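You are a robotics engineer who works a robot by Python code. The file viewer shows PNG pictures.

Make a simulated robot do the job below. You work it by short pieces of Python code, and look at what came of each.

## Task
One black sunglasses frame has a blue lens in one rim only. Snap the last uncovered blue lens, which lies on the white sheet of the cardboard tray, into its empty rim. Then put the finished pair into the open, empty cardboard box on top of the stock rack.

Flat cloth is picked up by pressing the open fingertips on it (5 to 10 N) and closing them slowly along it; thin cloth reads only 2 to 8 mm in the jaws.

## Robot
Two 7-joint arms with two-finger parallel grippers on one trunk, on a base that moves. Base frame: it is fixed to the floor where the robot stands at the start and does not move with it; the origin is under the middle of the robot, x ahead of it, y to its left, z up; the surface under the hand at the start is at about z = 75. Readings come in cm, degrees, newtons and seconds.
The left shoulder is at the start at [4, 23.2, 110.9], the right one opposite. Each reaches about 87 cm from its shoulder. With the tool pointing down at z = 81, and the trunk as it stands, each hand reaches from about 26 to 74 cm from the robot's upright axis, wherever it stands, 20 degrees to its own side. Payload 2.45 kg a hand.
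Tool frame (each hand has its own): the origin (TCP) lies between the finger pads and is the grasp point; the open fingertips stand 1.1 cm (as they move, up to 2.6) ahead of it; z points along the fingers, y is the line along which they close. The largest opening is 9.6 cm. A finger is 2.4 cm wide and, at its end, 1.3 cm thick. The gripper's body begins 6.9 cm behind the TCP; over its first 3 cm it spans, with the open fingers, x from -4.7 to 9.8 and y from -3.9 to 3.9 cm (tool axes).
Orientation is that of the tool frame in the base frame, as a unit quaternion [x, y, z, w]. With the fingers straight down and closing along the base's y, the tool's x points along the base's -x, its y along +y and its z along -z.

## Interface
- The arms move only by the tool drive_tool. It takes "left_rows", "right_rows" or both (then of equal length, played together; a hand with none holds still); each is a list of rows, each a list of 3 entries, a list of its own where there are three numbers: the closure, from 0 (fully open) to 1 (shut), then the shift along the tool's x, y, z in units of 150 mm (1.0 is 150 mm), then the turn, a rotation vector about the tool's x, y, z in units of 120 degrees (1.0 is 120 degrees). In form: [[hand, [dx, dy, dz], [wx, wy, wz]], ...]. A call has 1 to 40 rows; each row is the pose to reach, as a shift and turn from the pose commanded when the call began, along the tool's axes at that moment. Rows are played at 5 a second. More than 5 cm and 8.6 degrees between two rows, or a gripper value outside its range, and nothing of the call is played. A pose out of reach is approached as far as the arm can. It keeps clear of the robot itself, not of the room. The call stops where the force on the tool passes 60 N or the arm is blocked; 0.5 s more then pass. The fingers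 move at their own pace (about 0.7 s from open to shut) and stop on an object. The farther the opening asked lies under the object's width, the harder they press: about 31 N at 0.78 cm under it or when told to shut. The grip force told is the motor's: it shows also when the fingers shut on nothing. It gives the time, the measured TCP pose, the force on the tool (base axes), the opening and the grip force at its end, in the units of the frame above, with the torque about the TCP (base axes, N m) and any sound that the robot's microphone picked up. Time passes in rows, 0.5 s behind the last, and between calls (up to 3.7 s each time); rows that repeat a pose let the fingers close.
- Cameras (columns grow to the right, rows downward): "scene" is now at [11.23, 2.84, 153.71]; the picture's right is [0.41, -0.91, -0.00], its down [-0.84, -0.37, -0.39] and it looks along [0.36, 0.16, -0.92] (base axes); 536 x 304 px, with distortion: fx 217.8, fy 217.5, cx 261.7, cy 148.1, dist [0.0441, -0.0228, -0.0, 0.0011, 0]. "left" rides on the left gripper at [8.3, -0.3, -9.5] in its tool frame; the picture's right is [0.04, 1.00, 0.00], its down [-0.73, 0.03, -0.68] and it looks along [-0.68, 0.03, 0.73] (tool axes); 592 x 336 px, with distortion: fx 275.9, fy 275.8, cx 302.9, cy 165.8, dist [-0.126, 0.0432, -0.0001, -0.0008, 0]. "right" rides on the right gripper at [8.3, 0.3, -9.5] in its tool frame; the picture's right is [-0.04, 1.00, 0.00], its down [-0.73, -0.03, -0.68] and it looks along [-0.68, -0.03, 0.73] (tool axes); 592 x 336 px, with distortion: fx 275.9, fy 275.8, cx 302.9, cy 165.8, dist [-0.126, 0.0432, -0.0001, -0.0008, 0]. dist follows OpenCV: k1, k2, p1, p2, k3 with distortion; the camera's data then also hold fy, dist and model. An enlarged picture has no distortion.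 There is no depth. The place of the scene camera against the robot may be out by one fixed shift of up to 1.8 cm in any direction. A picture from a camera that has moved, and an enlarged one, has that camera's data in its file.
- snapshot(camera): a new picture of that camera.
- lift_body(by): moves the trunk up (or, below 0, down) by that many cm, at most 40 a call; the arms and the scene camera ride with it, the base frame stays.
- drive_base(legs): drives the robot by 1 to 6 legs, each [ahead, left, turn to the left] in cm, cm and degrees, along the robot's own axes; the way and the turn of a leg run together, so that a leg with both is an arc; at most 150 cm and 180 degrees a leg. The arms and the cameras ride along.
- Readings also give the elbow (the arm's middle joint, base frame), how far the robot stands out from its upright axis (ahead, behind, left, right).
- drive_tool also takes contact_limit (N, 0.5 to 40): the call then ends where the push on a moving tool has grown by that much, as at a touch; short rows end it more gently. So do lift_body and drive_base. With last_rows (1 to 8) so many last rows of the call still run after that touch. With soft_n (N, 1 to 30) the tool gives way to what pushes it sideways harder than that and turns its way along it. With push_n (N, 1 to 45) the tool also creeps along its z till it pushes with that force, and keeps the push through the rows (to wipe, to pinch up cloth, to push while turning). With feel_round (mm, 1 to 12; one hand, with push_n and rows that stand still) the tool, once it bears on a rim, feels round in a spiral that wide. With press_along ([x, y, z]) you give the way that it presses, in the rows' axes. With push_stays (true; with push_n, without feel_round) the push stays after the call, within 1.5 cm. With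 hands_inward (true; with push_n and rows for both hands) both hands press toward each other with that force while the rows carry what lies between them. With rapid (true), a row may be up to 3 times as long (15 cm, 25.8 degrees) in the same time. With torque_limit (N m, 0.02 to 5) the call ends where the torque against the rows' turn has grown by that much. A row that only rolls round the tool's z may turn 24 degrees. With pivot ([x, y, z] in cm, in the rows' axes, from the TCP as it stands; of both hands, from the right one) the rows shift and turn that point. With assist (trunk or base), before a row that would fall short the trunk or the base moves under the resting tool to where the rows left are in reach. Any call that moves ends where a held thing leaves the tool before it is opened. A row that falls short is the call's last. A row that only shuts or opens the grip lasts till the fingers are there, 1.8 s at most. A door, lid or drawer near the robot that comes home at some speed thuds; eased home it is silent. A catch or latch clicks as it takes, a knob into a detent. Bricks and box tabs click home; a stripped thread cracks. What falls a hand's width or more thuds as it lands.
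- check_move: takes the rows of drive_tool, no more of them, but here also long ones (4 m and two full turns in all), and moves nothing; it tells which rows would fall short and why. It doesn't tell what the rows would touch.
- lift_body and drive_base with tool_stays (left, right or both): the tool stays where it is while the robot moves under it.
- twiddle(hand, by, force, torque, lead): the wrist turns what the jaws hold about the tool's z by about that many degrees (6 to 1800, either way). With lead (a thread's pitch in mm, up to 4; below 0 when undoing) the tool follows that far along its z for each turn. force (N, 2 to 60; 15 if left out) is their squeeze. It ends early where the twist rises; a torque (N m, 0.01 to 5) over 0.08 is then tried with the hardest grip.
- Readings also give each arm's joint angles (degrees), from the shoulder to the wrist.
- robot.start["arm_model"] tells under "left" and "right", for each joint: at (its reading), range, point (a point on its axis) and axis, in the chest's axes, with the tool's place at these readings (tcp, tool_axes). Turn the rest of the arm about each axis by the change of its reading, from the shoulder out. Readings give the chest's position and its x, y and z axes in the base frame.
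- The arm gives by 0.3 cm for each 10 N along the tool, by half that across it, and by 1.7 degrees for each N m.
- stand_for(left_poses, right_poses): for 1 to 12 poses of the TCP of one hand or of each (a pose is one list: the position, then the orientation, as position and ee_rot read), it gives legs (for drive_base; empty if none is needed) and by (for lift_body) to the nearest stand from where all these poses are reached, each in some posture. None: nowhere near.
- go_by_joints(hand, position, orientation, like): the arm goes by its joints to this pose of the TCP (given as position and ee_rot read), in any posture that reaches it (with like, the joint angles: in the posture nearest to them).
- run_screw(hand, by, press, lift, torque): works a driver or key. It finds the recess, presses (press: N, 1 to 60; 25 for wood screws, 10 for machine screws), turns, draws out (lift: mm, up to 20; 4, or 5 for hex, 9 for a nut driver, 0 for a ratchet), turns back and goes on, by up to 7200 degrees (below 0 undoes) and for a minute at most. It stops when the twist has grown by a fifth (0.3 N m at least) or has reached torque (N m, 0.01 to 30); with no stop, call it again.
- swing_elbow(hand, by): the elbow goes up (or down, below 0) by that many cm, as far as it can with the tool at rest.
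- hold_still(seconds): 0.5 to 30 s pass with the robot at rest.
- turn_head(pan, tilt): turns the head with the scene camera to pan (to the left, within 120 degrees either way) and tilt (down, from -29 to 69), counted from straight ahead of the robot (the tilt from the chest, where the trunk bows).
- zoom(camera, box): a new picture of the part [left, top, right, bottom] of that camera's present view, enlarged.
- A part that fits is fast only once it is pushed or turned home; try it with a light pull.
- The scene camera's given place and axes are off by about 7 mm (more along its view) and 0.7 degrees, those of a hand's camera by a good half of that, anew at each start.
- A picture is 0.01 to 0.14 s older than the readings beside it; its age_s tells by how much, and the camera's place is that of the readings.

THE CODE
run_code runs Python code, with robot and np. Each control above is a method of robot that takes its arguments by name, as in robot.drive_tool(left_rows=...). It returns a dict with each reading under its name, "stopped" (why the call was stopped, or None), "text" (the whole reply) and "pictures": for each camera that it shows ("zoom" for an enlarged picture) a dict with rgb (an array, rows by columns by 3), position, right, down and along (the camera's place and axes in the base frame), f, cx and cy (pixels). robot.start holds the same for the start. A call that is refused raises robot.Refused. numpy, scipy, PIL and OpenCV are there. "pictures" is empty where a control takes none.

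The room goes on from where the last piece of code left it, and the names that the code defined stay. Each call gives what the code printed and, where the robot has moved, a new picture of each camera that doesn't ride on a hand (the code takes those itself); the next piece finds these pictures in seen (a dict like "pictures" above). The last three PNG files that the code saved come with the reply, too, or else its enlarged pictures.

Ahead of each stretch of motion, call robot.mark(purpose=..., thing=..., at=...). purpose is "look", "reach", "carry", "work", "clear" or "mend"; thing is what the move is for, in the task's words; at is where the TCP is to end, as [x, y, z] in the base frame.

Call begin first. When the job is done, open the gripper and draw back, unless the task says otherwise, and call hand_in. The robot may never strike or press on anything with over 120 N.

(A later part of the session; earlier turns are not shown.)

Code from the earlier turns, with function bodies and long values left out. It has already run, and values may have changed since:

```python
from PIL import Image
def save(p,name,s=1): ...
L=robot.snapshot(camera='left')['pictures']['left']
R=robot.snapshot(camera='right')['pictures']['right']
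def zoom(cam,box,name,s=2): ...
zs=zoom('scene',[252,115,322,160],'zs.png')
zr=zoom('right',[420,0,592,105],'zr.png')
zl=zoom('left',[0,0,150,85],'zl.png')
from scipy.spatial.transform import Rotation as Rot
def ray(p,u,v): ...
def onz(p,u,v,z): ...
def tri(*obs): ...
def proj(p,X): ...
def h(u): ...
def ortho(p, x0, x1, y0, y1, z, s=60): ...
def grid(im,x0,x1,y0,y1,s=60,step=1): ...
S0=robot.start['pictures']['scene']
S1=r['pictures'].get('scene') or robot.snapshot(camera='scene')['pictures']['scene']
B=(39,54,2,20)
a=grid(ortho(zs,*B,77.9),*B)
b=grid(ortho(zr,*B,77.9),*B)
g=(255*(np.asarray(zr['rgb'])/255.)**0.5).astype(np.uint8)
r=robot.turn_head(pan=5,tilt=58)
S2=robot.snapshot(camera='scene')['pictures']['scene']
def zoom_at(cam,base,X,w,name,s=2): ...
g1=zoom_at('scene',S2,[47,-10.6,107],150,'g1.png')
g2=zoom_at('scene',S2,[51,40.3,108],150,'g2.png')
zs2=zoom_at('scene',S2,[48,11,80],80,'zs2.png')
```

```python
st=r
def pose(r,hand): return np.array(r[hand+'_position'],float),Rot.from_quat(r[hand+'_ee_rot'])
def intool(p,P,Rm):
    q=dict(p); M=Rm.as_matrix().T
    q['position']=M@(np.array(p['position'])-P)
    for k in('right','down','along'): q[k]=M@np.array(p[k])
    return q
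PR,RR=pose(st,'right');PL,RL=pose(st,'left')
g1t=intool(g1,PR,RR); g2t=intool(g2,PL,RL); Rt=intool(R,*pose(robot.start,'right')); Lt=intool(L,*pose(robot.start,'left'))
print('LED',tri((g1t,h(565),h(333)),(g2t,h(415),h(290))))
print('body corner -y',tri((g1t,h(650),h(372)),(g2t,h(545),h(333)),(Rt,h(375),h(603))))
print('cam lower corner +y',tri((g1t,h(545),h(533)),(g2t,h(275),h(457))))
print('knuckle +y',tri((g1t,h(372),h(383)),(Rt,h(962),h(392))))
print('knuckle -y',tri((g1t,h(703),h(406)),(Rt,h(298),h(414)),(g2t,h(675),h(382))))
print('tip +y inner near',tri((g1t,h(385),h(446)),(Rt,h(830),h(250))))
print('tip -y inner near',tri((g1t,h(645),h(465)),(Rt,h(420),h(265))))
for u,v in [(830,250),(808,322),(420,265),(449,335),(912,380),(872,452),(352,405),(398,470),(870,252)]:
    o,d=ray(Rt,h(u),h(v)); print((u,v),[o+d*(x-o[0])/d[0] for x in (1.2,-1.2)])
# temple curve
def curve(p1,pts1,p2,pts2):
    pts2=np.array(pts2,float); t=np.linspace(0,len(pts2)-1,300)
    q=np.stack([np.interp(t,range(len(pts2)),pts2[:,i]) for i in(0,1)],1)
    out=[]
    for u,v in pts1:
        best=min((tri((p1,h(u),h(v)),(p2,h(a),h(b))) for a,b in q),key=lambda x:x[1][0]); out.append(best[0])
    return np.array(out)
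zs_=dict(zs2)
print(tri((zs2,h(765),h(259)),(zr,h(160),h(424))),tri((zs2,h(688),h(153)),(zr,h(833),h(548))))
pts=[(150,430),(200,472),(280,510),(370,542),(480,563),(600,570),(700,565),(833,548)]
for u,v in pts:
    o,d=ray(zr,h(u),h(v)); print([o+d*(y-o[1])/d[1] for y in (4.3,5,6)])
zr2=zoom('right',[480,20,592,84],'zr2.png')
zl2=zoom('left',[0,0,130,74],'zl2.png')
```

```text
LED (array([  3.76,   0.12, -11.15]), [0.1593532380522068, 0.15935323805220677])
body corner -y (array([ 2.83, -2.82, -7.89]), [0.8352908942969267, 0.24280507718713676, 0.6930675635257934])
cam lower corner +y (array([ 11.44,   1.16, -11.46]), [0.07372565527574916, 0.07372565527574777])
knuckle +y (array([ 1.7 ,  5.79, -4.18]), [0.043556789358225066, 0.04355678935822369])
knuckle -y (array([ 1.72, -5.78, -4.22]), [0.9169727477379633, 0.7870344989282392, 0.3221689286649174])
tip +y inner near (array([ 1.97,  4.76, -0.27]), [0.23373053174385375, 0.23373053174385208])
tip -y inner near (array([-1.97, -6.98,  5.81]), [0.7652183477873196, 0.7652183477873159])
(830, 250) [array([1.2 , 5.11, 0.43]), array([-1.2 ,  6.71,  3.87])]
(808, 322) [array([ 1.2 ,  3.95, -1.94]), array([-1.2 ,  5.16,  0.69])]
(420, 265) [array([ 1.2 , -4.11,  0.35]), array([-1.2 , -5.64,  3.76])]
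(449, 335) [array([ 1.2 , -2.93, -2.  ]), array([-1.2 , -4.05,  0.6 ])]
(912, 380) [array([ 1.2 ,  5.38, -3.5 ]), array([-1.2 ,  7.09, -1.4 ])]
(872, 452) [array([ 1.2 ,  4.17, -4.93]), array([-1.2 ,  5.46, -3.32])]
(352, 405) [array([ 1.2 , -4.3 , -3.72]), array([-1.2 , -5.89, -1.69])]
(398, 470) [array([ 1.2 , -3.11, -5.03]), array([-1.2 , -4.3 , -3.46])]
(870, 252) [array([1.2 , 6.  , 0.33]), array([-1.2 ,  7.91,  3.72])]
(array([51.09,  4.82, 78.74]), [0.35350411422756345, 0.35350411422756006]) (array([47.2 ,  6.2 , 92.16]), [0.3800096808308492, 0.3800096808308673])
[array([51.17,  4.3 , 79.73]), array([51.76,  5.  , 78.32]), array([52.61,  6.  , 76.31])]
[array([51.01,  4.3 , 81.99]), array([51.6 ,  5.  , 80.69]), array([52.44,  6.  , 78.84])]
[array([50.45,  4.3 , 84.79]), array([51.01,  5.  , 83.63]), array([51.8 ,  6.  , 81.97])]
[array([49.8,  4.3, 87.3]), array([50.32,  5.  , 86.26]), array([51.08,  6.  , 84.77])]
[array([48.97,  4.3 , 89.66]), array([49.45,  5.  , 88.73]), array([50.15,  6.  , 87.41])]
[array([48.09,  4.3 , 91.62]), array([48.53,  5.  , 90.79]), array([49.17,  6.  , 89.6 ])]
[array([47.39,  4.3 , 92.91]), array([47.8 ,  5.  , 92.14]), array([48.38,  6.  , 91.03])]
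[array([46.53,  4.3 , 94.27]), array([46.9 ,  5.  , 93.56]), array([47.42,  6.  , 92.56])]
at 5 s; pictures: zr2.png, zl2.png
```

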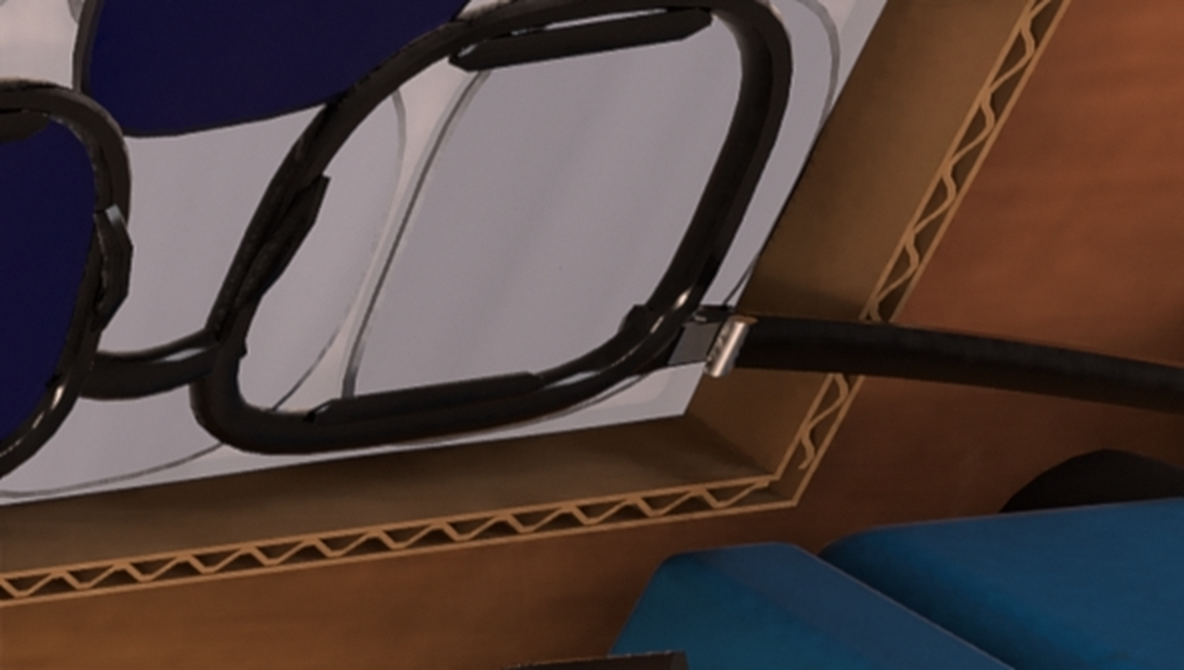

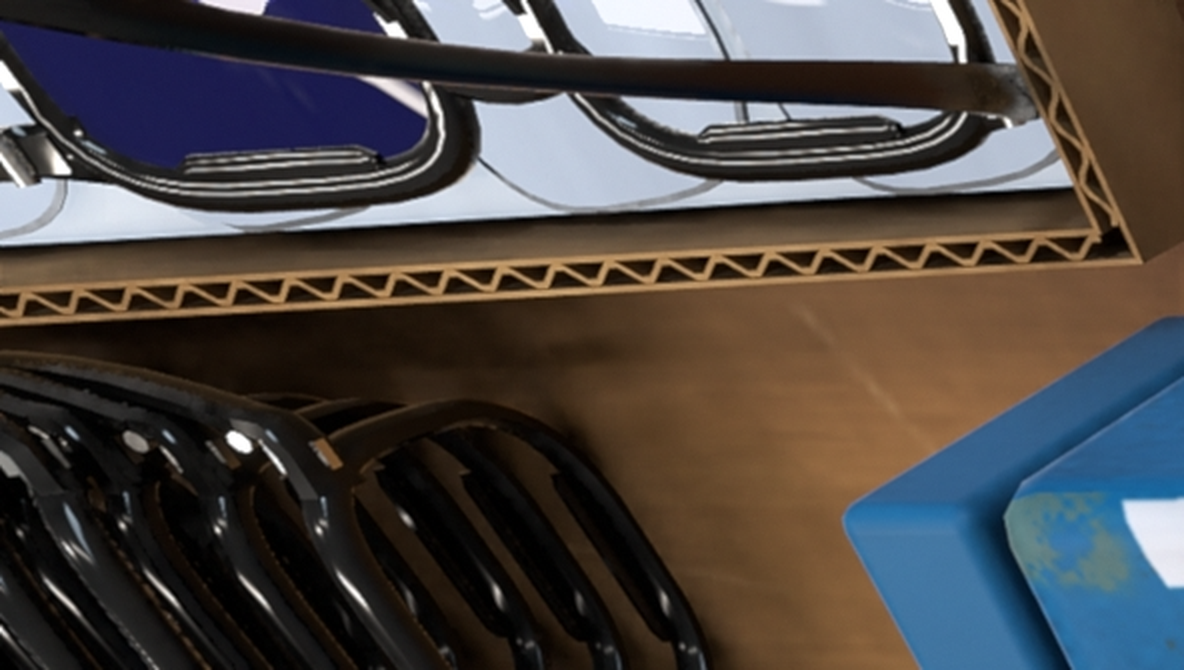

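```python
def onplane(p,u,v,ax,val):
    o,d=ray(p,u,v); return o+d*(val-o[ax])/d[ax]
for u,v in [(478,170),(455,240),(458,350),(470,362)]: print('body',onplane(g1t,h(u),h(v),1,3.8))
for u,v in [(697,290),(660,368)]: print('body-',onplane(g1t,h(u),h(v),1,-3.8))
for u,v in [(600,600),(640,566)]: print([onplane(Rt,h(u),h(v),2,z) for z in(-6.9,-7.3)])
print('bottle base',onz(S0,h(383),h(297),75))
print('cap',tri((S0,h(316),h(201)),(S2,97,180)),[onz(S0,h(316),h(201),z) for z in (100,105,110)])
print('table/wall',onz(L,h(735),h(120),75),onz(L,h(690),h(400),75),onz(S0,h(497),h(48),75),onz(S0,h(347),h(305),75))
print('socket',[onplane(S0,h(322),h(150),1,y) for y in (48,50,52)],[onplane(L,h(995),h(55),1,y) for y in (48,50,52)])
print('heater corner',tri((zl,h(735),h(440)),(zr,h(828),h(465))))
zb=zoom('scene',[40,40,260,250],'zb.png')
# arm FK
AM=robot.start['arm_model']
def fk(hand,q,rd):
    m=AM[hand]; pts=np.array(m['point'],float); ax=np.array(m['axis'],float); tcp=np.array(m['tcp'],float); T=np.array(m['tool_axes'],float)
    for i in range(7):
        Rm=Rot.from_rotvec(ax[i]/np.linalg.norm(ax[i])*np.radians(q[i]-m['at'][i])); o=pts[i].copy()
        pts[i+1:]=Rm.apply(pts[i+1:]-o)+o if i<6 else pts[i+1:]
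        if i<6: ax[i+1:]=Rm.apply(ax[i+1:])
        tcp=Rm.apply(tcp-o)+o; T=Rm.apply(T)
    C=np.array(rd['chest axes']); c=np.array(rd['chest position'])
    return pts@C+c,tcp@C+c,(T@C).T
print(fk('left',st['left_joint angles'],st))
```

```text
body [  0.77   3.8  -15.97]
body [  0.2    3.8  -11.46]
body [  4.95   3.8  -11.72]
body [  6.79   3.8  -13.86]
body- [  2.88  -3.8  -13.19]
body- [ 3.08 -3.8  -8.7 ]
[array([ 0.92,  0.  , -6.9 ]), array([ 1.98,  0.06, -7.3 ])]
[array([ 1.96,  0.52, -6.9 ]), array([ 2.87,  0.5 , -7.3 ])]
bottle base [30.75 41.97 75.  ]
cap (array([ 27.81,  34.87, 114.22]), [0.052531803798574396, 0.05253180379857548]) [array([ 33.83,  46.49, 100.  ]), array([ 31.72,  42.43, 105.  ]), array([ 29.62,  38.36, 110.  ])]
table/wall [56.75 49.13 75.  ] [85.68 50.14 75.  ] [102.77  51.44  75.  ] [26.47 47.43 75.  ]
socket [array([ 40.19,  48.  , 103.43]), array([ 41.48,  50.  , 101.2 ]), array([42.76, 52.  , 98.97])] [array([45.57, 48.  , 99.95]), array([46.21, 50.  , 97.1 ]), array([46.84, 52.  , 94.24])]
heater corner (array([53.23, 16.63, 81.22]), [1.4000014311757674, 1.4000014311757616])
(array([[  4.01,  16.21, 110.89],
       [  4.01,  23.31, 110.89],
       [ 13.72,  19.94, 110.17],
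       [ 37.34,  14.64, 109.81],
       [ 43.55,  22.14, 113.96],
       [ 50.68,  40.23, 123.23],
       [ 50.7 ,  40.23, 117.73]]), array([ 50.75,  40.25, 102.57]), array([[-1., -0.,  0.],
       [-0.,  1.,  0.],
       [-0.,  0., -1.]]))
at 5 s; pictures: zb.png
```

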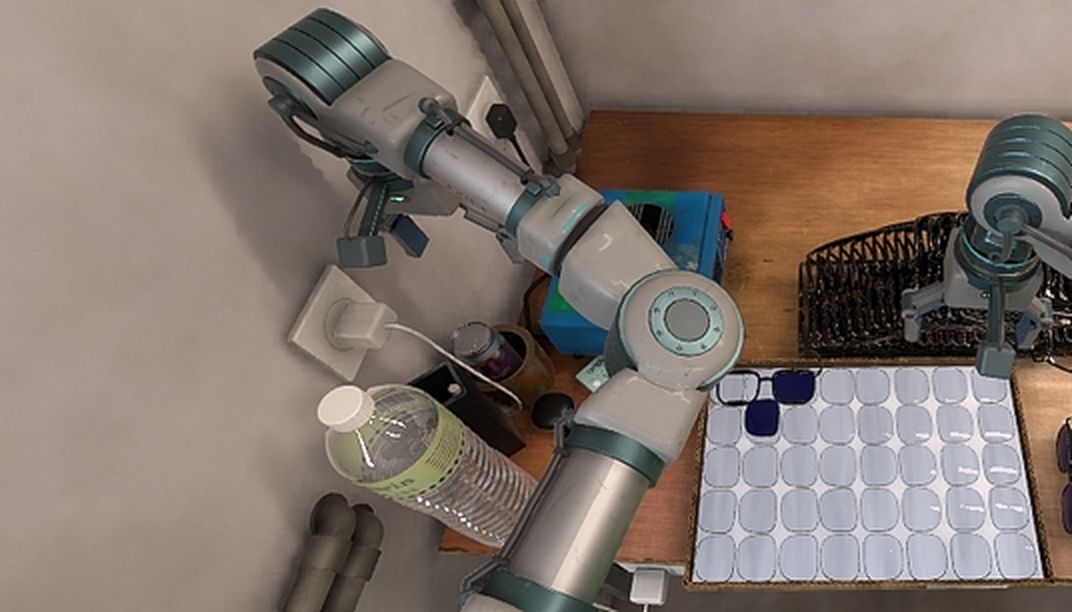

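```python
from scipy.spatial.transform import Slerp, RotationSpline
from scipy.interpolate import PchipInterpolator
def ori(az,lean=0,side=0):
    """tool +x (camera) toward azimuth az; body leans away from the camera side by lean; side: body leans toward az+90"""
    a=np.radians(az); e=np.array([np.cos(a),np.sin(a),0]); n=np.array([-np.sin(a),np.cos(a),0])
    R0=Rot.from_matrix(np.stack([e,-n,[0,0,-1]],1))
    return Rot.from_rotvec(-e*np.radians(side))*Rot.from_rotvec(-n*np.radians(lean))*R0
def mkrows(P0,R0,poses):
    return [[float(c),(R0.inv().apply(np.array(P)-P0)/15).tolist(),(np.degrees((R0.inv()*Rr).as_rotvec())/120).tolist()] for P,Rr,c in poses]
def path(P0,R0,c0,wps,dp=2.5,da=7,ease=True):
    Ps=np.array([P0]+[w[0] for w in wps],float); Rs=Rot.concatenate([R0]+[w[1] for w in wps]); cs=[c0]+[w[2] for w in wps]
    seg=[max(np.linalg.norm(Ps[i+1]-Ps[i])/dp,np.degrees((Rs[i].inv()*Rs[i+1]).magnitude())/da,0.3) for i in range(len(wps))]
    T=np.r_[0,np.cumsum(seg)]; n=int(np.ceil(T[-1]))+(1 if ease else 0)
    w=np.ones(n)
    if ease and n>2: w[0]=w[-1]=0.5
    t=np.minimum(np.cumsum(w)/w.sum()*T[-1],T[-1])
    P=PchipInterpolator(T,Ps)(t); Rr=Slerp(T,Rs)(t); c=np.interp(t,T,cs)
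    return [(P[i],Rr[i],c[i]) for i in range(n)]
clos={'left':0.,'right':0.}
def show(r,hand):
    print('stopped:',r['stopped'],'t',r['t'],{k[len(hand)+1:]:v for k,v in r.items() if k.startswith(hand)},{k:v for k,v in r.items() if k not in robot.start})
def plan(hand,wps,**k):
    P0,R0=pose(st,hand); return mkrows(P0,R0,path(P0,R0,clos[hand],wps,**k))
def go(hand,wps,dp=2.5,da=7,**kw):
    global st
    rows=plan(hand,wps,dp=dp,da=da)
    st=robot.drive_tool(**{hand+'_rows':rows},**kw); clos[hand]=wps[-1][2]; show(st,hand); return st
print(ori(180).as_quat(),ori(0,15).as_matrix(),ori(90,0,10).as_matrix())
robot.mark(purpose='clear',thing='left elbow away from the sunglasses frame',at=st['left_position'])
st=robot.swing_elbow(hand='left',by=24); show(st,'left'); print(st['stands out'])
rows=plan('left',[([46,30,101],ori(95),0)]); print(len(rows),robot.check_move(left_rows=rows)['text'])
```

```text
[0. 1. 0. 0.] [[ 0.97  0.    0.26]
 [ 0.   -1.    0.  ]
 [ 0.26  0.   -0.97]] [[ 0.    0.98  0.17]
 [ 1.    0.   -0.  ]
 [-0.    0.17 -0.98]]
stopped: None t 6.7 {'position': [51.21, 40.35, 102.0], 'ee_rot': [0.001, 1.0, 0.0, -0.001], 'wrist_force': [0.5, 0.4, -0.9], 'torque': [-0.01, 0.0, 0.02], 'finger_gap': 9.61, 'grasp_force': 0.0, 'joint angles': [140.9, -10.9, 135.2, 89.5, -139.8, -66.4, -48.9], 'elbow': [29.51, 18.75, 133.8]} {}
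[56.6, 27.6, 47.2, 44.7]
14 every row is in reach
at 7 s; pictures: scene
```

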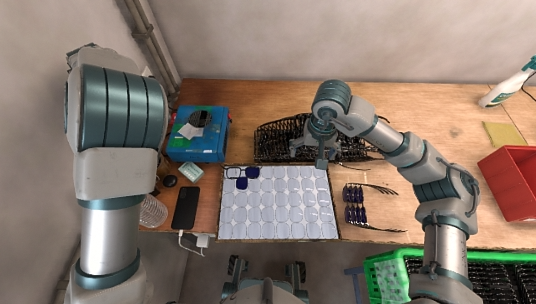

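```python
S3=seen['scene']
zs3=zoom_at('scene',S3,[48,11,81],80,'zs3.png')
robot.mark(purpose='clear',thing='left hand away from the wall, ready beside the frame',at=[46,30,101])
go('left',[([46,30,101],ori(95),0)])
L1=robot.snapshot(camera='left')['pictures']['left']; save(L1,'L1.png',2)
zl3=zoom_at('left',L1,[47.5,12.5,78],130,'zl3.png')
```

```text
stopped: None t 10.4 {'position': [45.99, 29.81, 101.17], 'ee_rot': [0.674, 0.739, 0.0, 0.001], 'wrist_force': [-0.1, 0.0, -0.4], 'torque': [0.01, -0.01, 0.03], 'finger_gap': 9.61, 'grasp_force': 0.1, 'joint angles': [152.3, -23.2, 146.6, 108.8, -137.7, -59.1, -129.6], 'elbow': [23.9, 11.07, 136.23], "joints allow a turn about the tool's z of": [40.0, -300.0]} {"left joints allow a turn about the tool's z of": [40.0, -300.0]}
at 10 s; pictures: scene, zs3.png, L1.png, zl3.png
```

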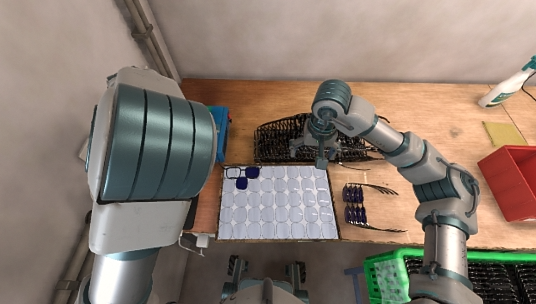

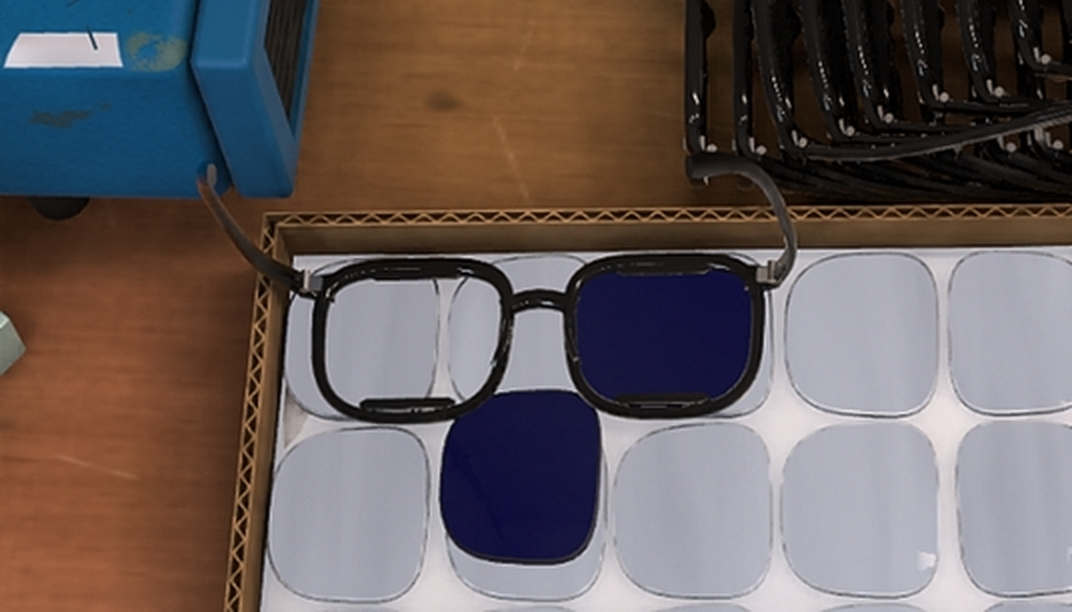

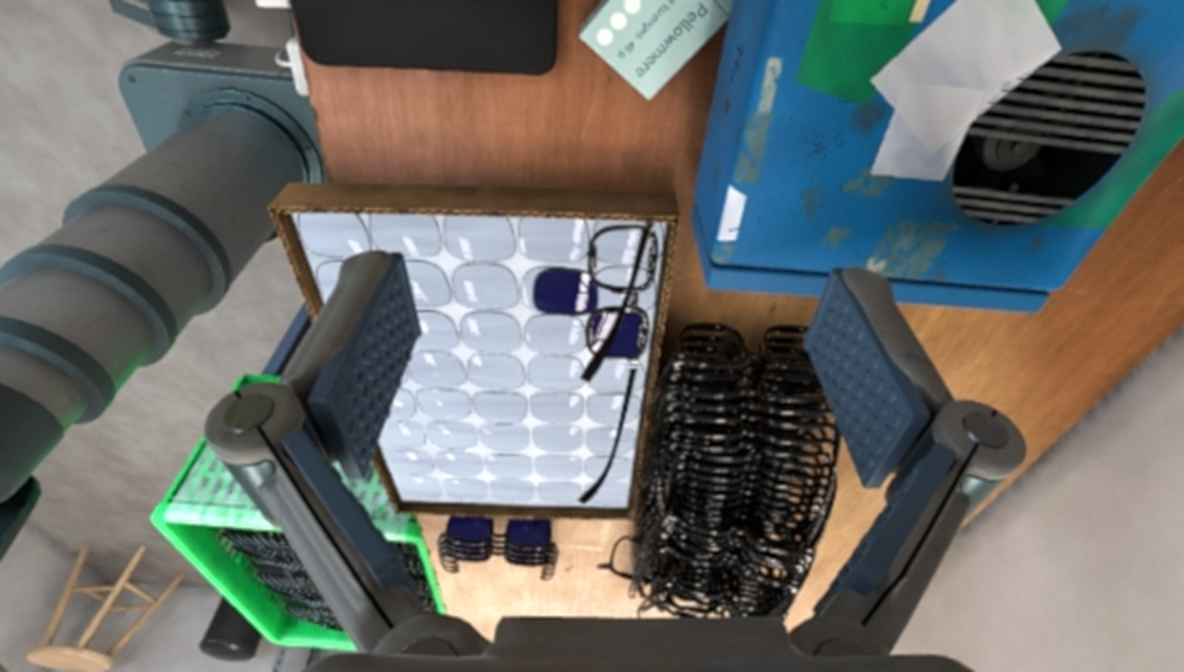

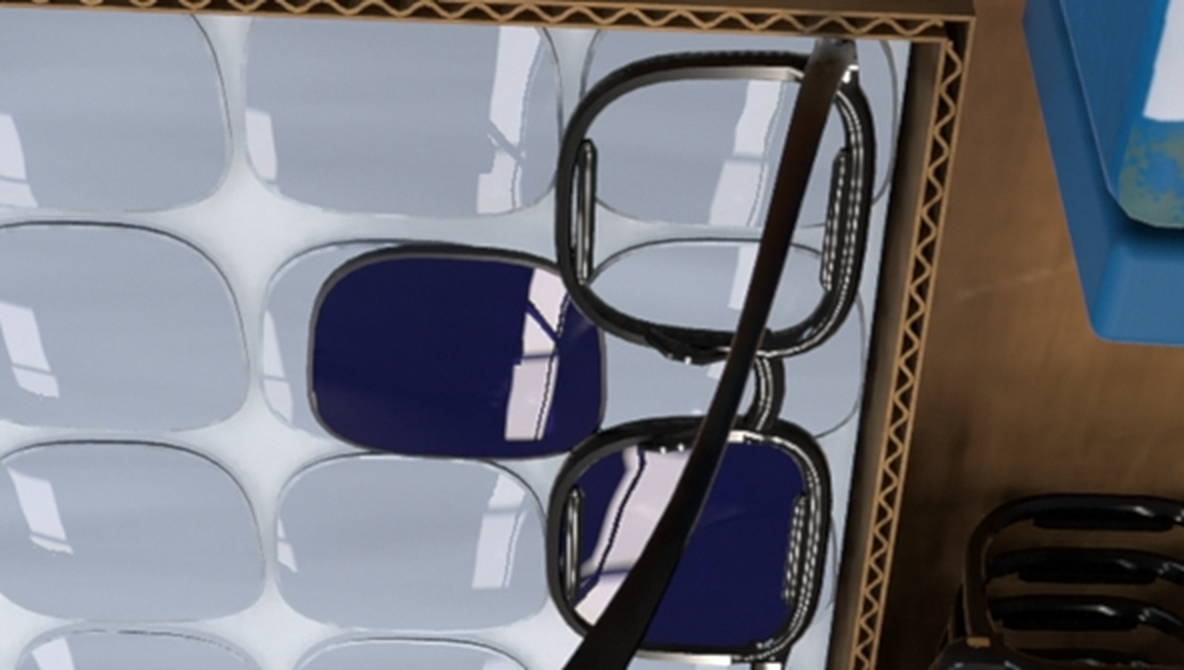

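```python
zl4=zoom_at('left',L1,[47.2,12.8,78],98,'zl4.png')
zs4=zoom_at('scene',S3,[47,11.5,78],56,'zs4.png')
B=(39,54,2,20)
def gam(im,g=0.6): return (255*(np.asarray(im)/255.)**g).astype(np.uint8)
Image.fromarray(grid(gam(ortho(zl3,*B,77.9)),*B)).save('o1.png')
Image.fromarray(grid(gam(ortho(zs3,*B,77.9)),*B)).save('o2.png')
Image.fromarray(gam(zl4['rgb'])[:,60:500]).resize((1320,1005),Image.LANCZOS).save('o3.png')
print('left tip',tri((zs3,h(208),h(172)),(L1,h(588),h(378))),'right tip',tri((zs3,h(692),h(167)),(L1,h(584),h(499)),(zr,h(833),h(548))))
```

```text
left tip (array([46.25, 17.89, 91.84]), [0.42049997782486565, 0.4204999778248552]) right tip (array([47.41,  6.26, 92.01]), [0.46293440247544315, 0.19997551651954032, 0.28964949038904003])
at 10 s; pictures: o1.png, o2.png, o3.png
```

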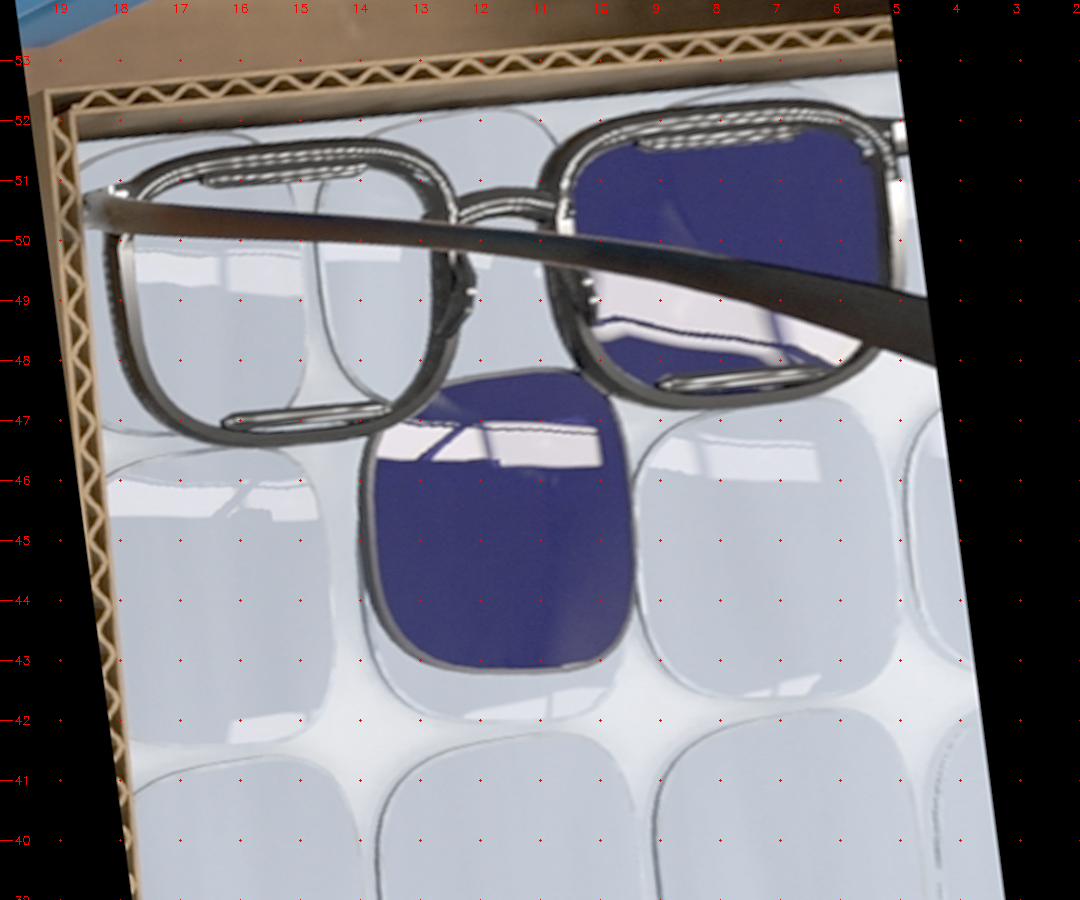

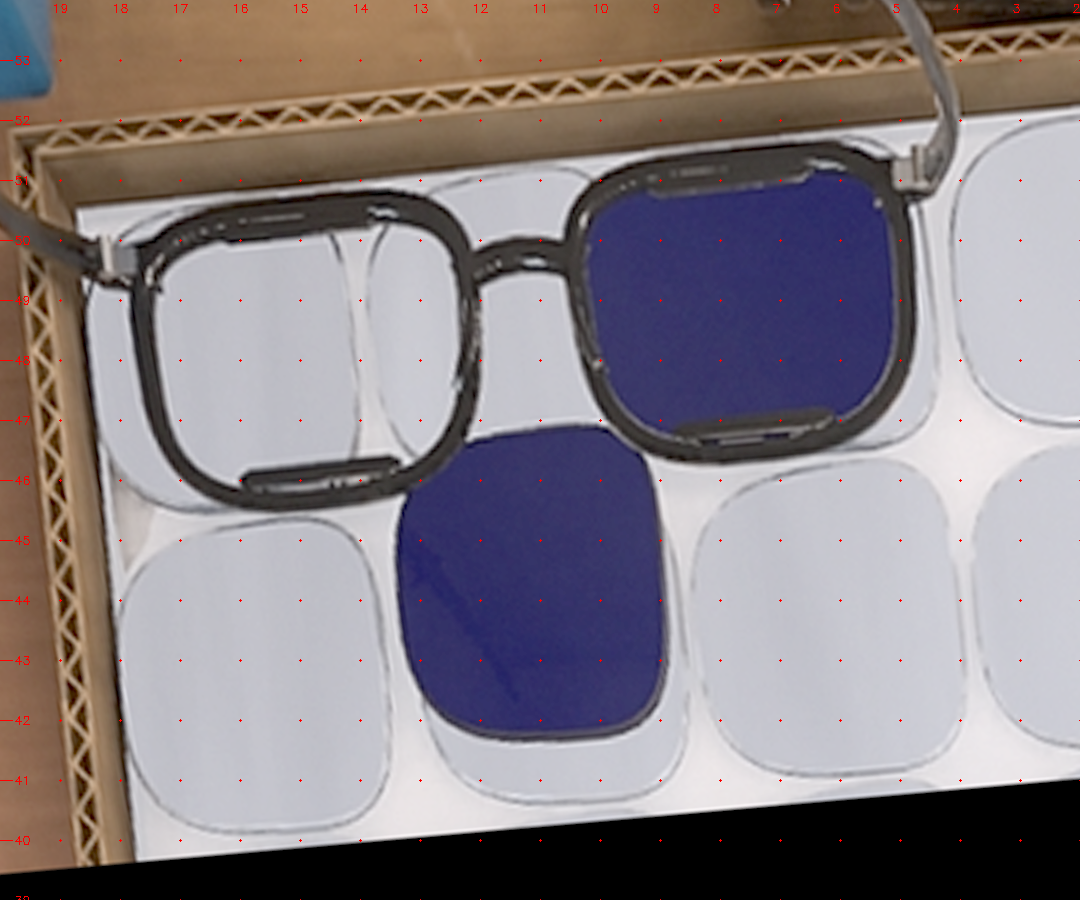

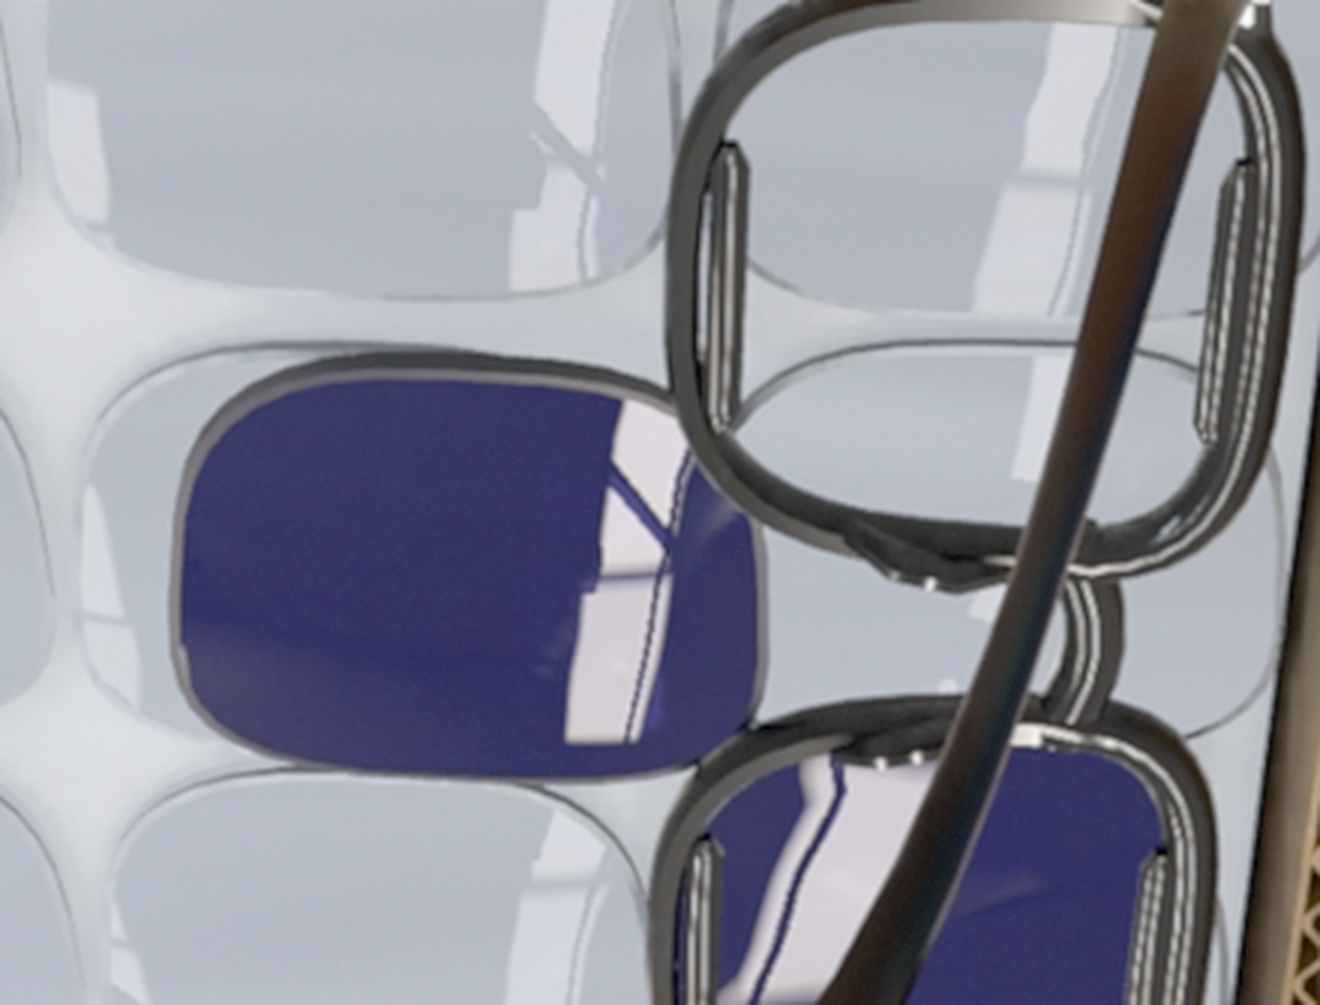

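```python
from scipy.ndimage import map_coordinates, gaussian_filter
from scipy.optimize import least_squares
def lum(p): return np.asarray(p['rgb']).astype(float).mean(2)
def samp(p,X,img=None):
    uv=proj(p,X); return map_coordinates(lum(p) if img is None else img,[uv[:,1],uv[:,0]],order=1,mode='nearest')
def radial(p,c,z,r0,r1,thr,rising,angs):
    out=[];I=lum(p)
    for a in angs:
        rr=np.linspace(r0,r1,300); d=np.array([np.cos(np.radians(a)),np.sin(np.radians(a))])
        X=np.c_[c+rr[:,None]*d,np.full(300,z)]; v=samp(p,X,I)
        idx=np.nonzero((v>thr) if rising else (v<thr))[0]
        out.append(X[idx[0],:2] if len(idx) and idx[0]>0 else [np.nan,np.nan])
    return np.array(out)
angs=np.arange(0,360,4)
cl=radial(zs4,np.array([44.3,11.1]),77.9,1.5,3.3,100,True,angs)
cr=radial(zs3,np.array([48.2,14.9]),77.9,3.4,2.0,70,False,angs)
# covered lens ridge
def ridge(p,c,z,angs):
    out=[];I=lum(p)
    for a in angs:
        d=np.array([np.cos(np.radians(a)),np.sin(np.radians(a))]); b=np.radians(a-5)
        r=(abs(np.cos(b)/2.6)**3.2+abs(np.sin(b)/2.24)**3.2)**(-1/3.2)
        rr=np.linspace(r-.25,r+.22,60); X=np.c_[c+rr[:,None]*d,np.full(60,z)]; out.append(X[np.argmin(samp(p,X,I)),:2])
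    return np.array(out)
cc=ridge(zs3,np.array([43.7,6.15]),77.9,angs)
import matplotlib; matplotlib.use('Agg')
```

```text
Traceback (most recent call last):
  File "code13", line 27, in <module>
    import matplotlib; matplotlib.use('Agg')
    ^^^^^^^^^^^^^^^^^
ModuleNotFoundError: No module named 'matplotlib'
at 10 s; pictures: none, as the robot has not moved
```

```python
def R2(a): a=np.radians(a); return np.array([[np.cos(a),-np.sin(a)],[np.sin(a),np.cos(a)]])
def sdist(q,a,b,n,k,k2=0,k3=0):
    u,w=q[:,0],q[:,1]
    w2=(w-k3*u)/(1+k*u/b); u2=u/(1+k2*w/a)
    f=(np.abs(u2/b)**n+np.abs(w2/a)**n)**(1/n)
    return (1-1/f)*np.hypot(u,w)
def fit(pts,c,ang,a,b,asym=True):
    pts=pts[~np.isnan(pts[:,0])]
    def res(x): return sdist((pts-x[:2])@R2(x[2]),*x[3:])
    s=least_squares(res,[*c,ang,a,b,3.2,0.05]+([0,0] if asym else []),loss='cauchy',f_scale=0.02)
    return s.x,np.median(np.abs(res(s.x)))
np.set_printoptions(precision=3,suppress=True)
for asym in (False,True):
    print('loose',fit(cl,[44.3,11.1],-85,2.6,2.24,asym))
    print('cover',fit(cc,[43.7,6.15],-85,2.6,2.24,asym))
    print('rim  ',fit(cr,[48.2,14.9],6,2.9,2.6,asym))
    cr2=radial(zs3,np.array([49.0,7.6]),77.9,3.4,2.0,70,False,angs)
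    print('rim2 ',fit(cr2,[49,7.6],6,2.9,2.6,asym))
zr3=zoom('right',[493,10,592,66],'zr3.png')
Image.fromarray(gam(zr3['rgb'],0.45)[0:300,0:420]).resize((1260,900),Image.BICUBIC).save('o3.png')
```

```text
loose (array([ 44.252,  11.136, -85.484,   2.608,   2.251,   3.298,   0.084]), np.float64(0.012462725310441791))
cover (array([ 43.793,   6.22 , -84.482,   2.72 ,   2.194,   2.868,   0.028]), np.float64(0.03689702354788557))
rim   (array([48.19 , 14.862,  5.281,  2.875,  2.674,  3.081,  0.086]), np.float64(0.008810898735440054))
rim2  (array([49.008,  7.613,  6.261,  2.88 ,  2.701,  2.942,  0.079]), np.float64(0.008598182510667232))
loose (array([ 44.25 ,  11.135, -84.839,   2.606,   2.248,   3.415,   0.077,
         0.02 ,  -0.013]), np.float64(0.010389020156527116))
cover (array([ 43.711,   6.226, -82.627,   2.639,   2.204,   2.842,   0.102,
         0.001,   0.066]), np.float64(0.028379527493073646))
rim   (array([48.171, 14.858,  6.078,  2.875,  2.655,  3.049,  0.087, -0.01 ,
       -0.012]), np.float64(0.0073383913017863915))
rim2  (array([49.015,  7.612,  6.089,  2.88 ,  2.708,  2.926,  0.077,  0.005,
        0.002]), np.float64(0.007717126468436119))
at 10 s; pictures: zr3.png, o3.png
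```

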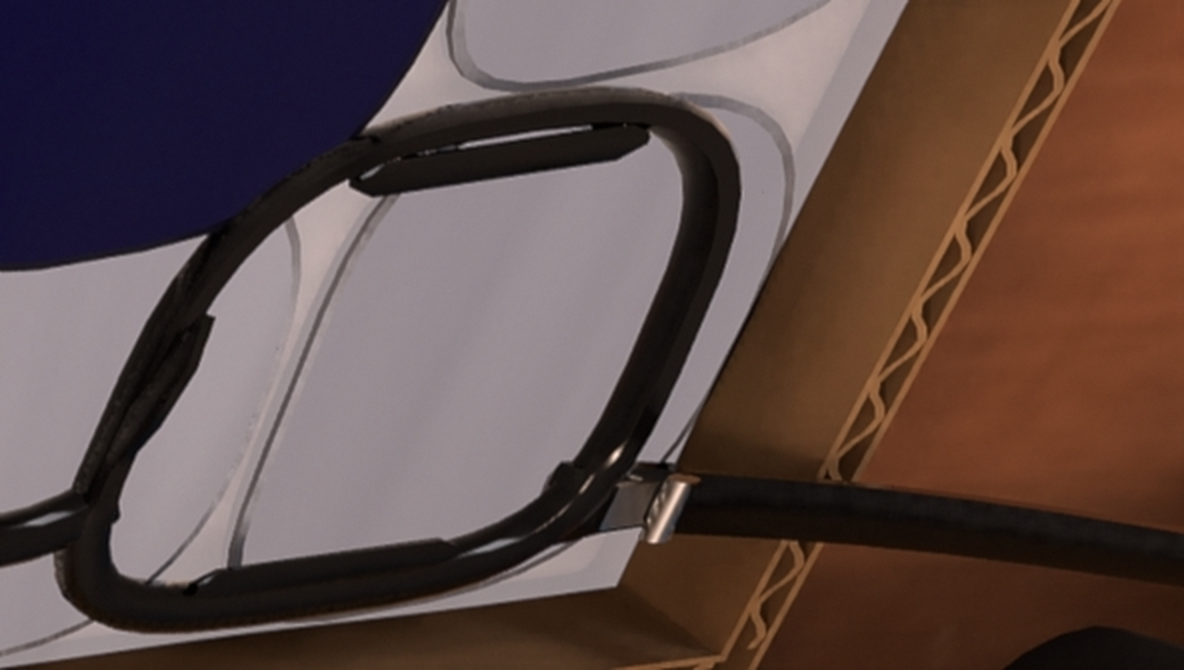

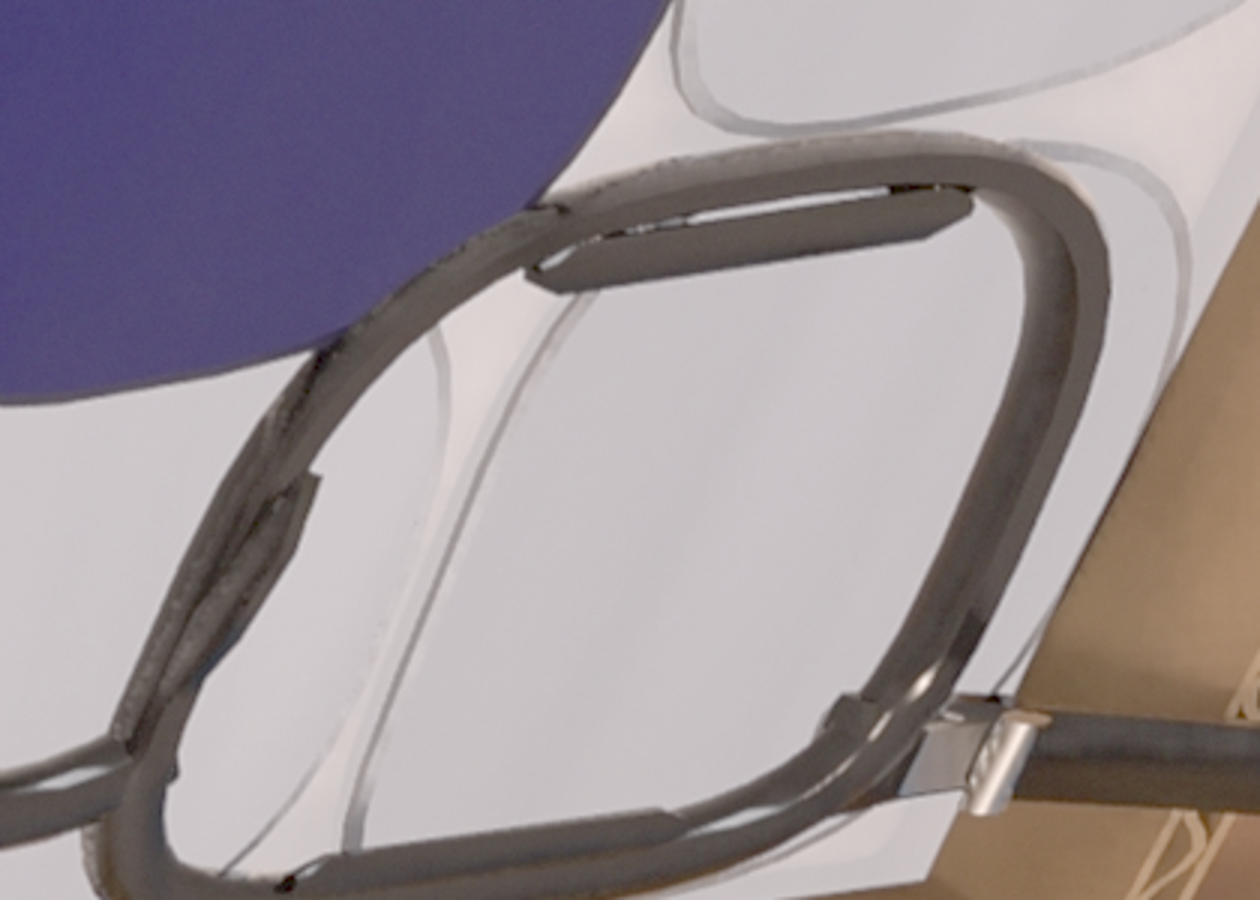

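```python
np.set_printoptions(precision=2,suppress=True)
zl5=zoom_at('left',L1,[49.5,5,86],140,'zl5.png')
ptsR=[(150,430),(200,472),(280,510),(370,542),(480,563),(600,570),(700,565),(833,548)]
ptsS=[(778,278),(789,258),(789,232),(781,205),(768,183),(748,168),(722,163),(692,167)]
print(curve(zr,ptsR,zs3,ptsS))
```

```text
[[51.04  4.15 80.04]
 [51.01  4.3  82.  ]
 [50.74  4.67 84.18]
 [51.02  5.97 84.79]
 [49.77  5.78 87.57]
 [48.61  5.61 89.9 ]
 [47.78  5.49 91.42]
 [46.84  5.37 93.04]]
at 10 s; pictures: zl5.png
```

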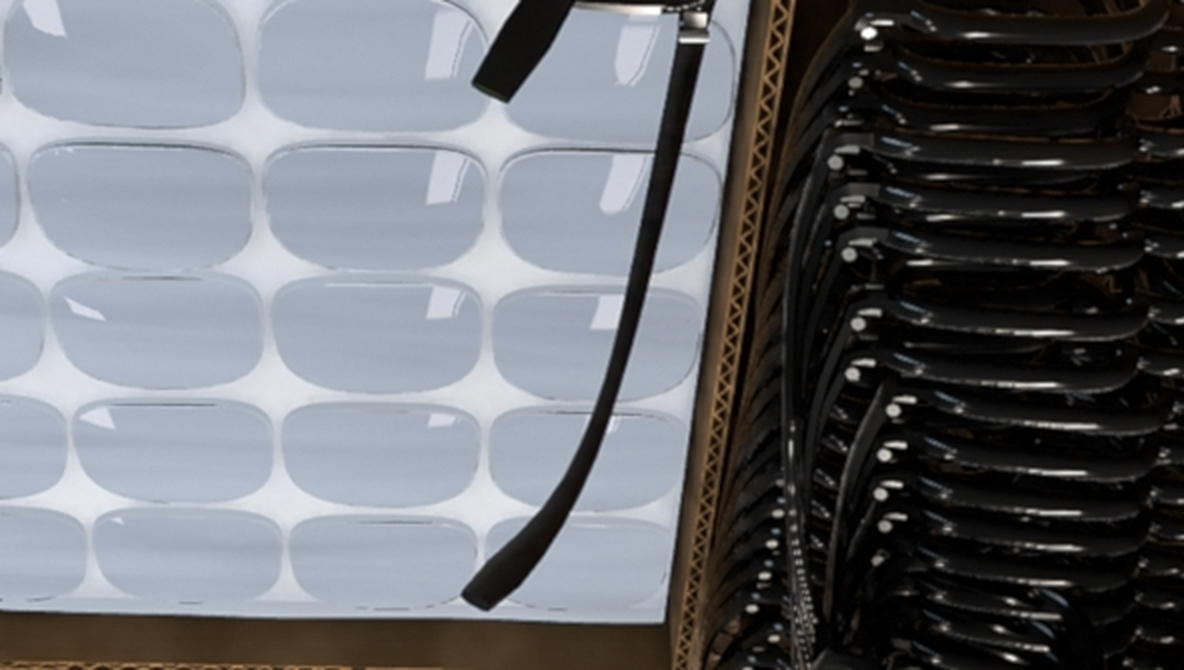

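```python
robot.mark(purpose='reach',thing='sunglasses frame (right temple)',at=[50,5,88])
go('right',[([50,4.9,97],ori(186),0.6)])
R1=robot.snapshot(camera='right')['pictures']['right']; save(R1,'R1.png',2)
zr4=zoom_at('right',R1,[50,8,82],300,'zr4.png')
zr5=zoom_at('right',R1,[49,14.5,78],110,'zr5.png')
Image.fromarray(gam(zr5['rgb'],0.5)).resize((1184,670),Image.BICUBIC).save('zr5.png')
```

```text
stopped: None t 13.0 {'position': [49.89, 4.98, 97.18], 'ee_rot': [-0.052, 0.999, -0.002, 0.002], 'wrist_force': [0.4, 0.6, 0.4], 'torque': [0.0, 0.01, 0.02], 'finger_gap': 3.85, 'grasp_force': 0.1, 'joint angles': [98.4, 7.1, -81.5, 82.1, -89.0, 99.1, -110.7], 'elbow': [38.47, -24.48, 113.16], "joints allow a turn about the tool's z of": [280.0, -60.0]} {"right joints allow a turn about the tool's z of": [280.0, -60.0]}
at 13 s; pictures: scene, R1.png, zr4.png, zr5.png
```

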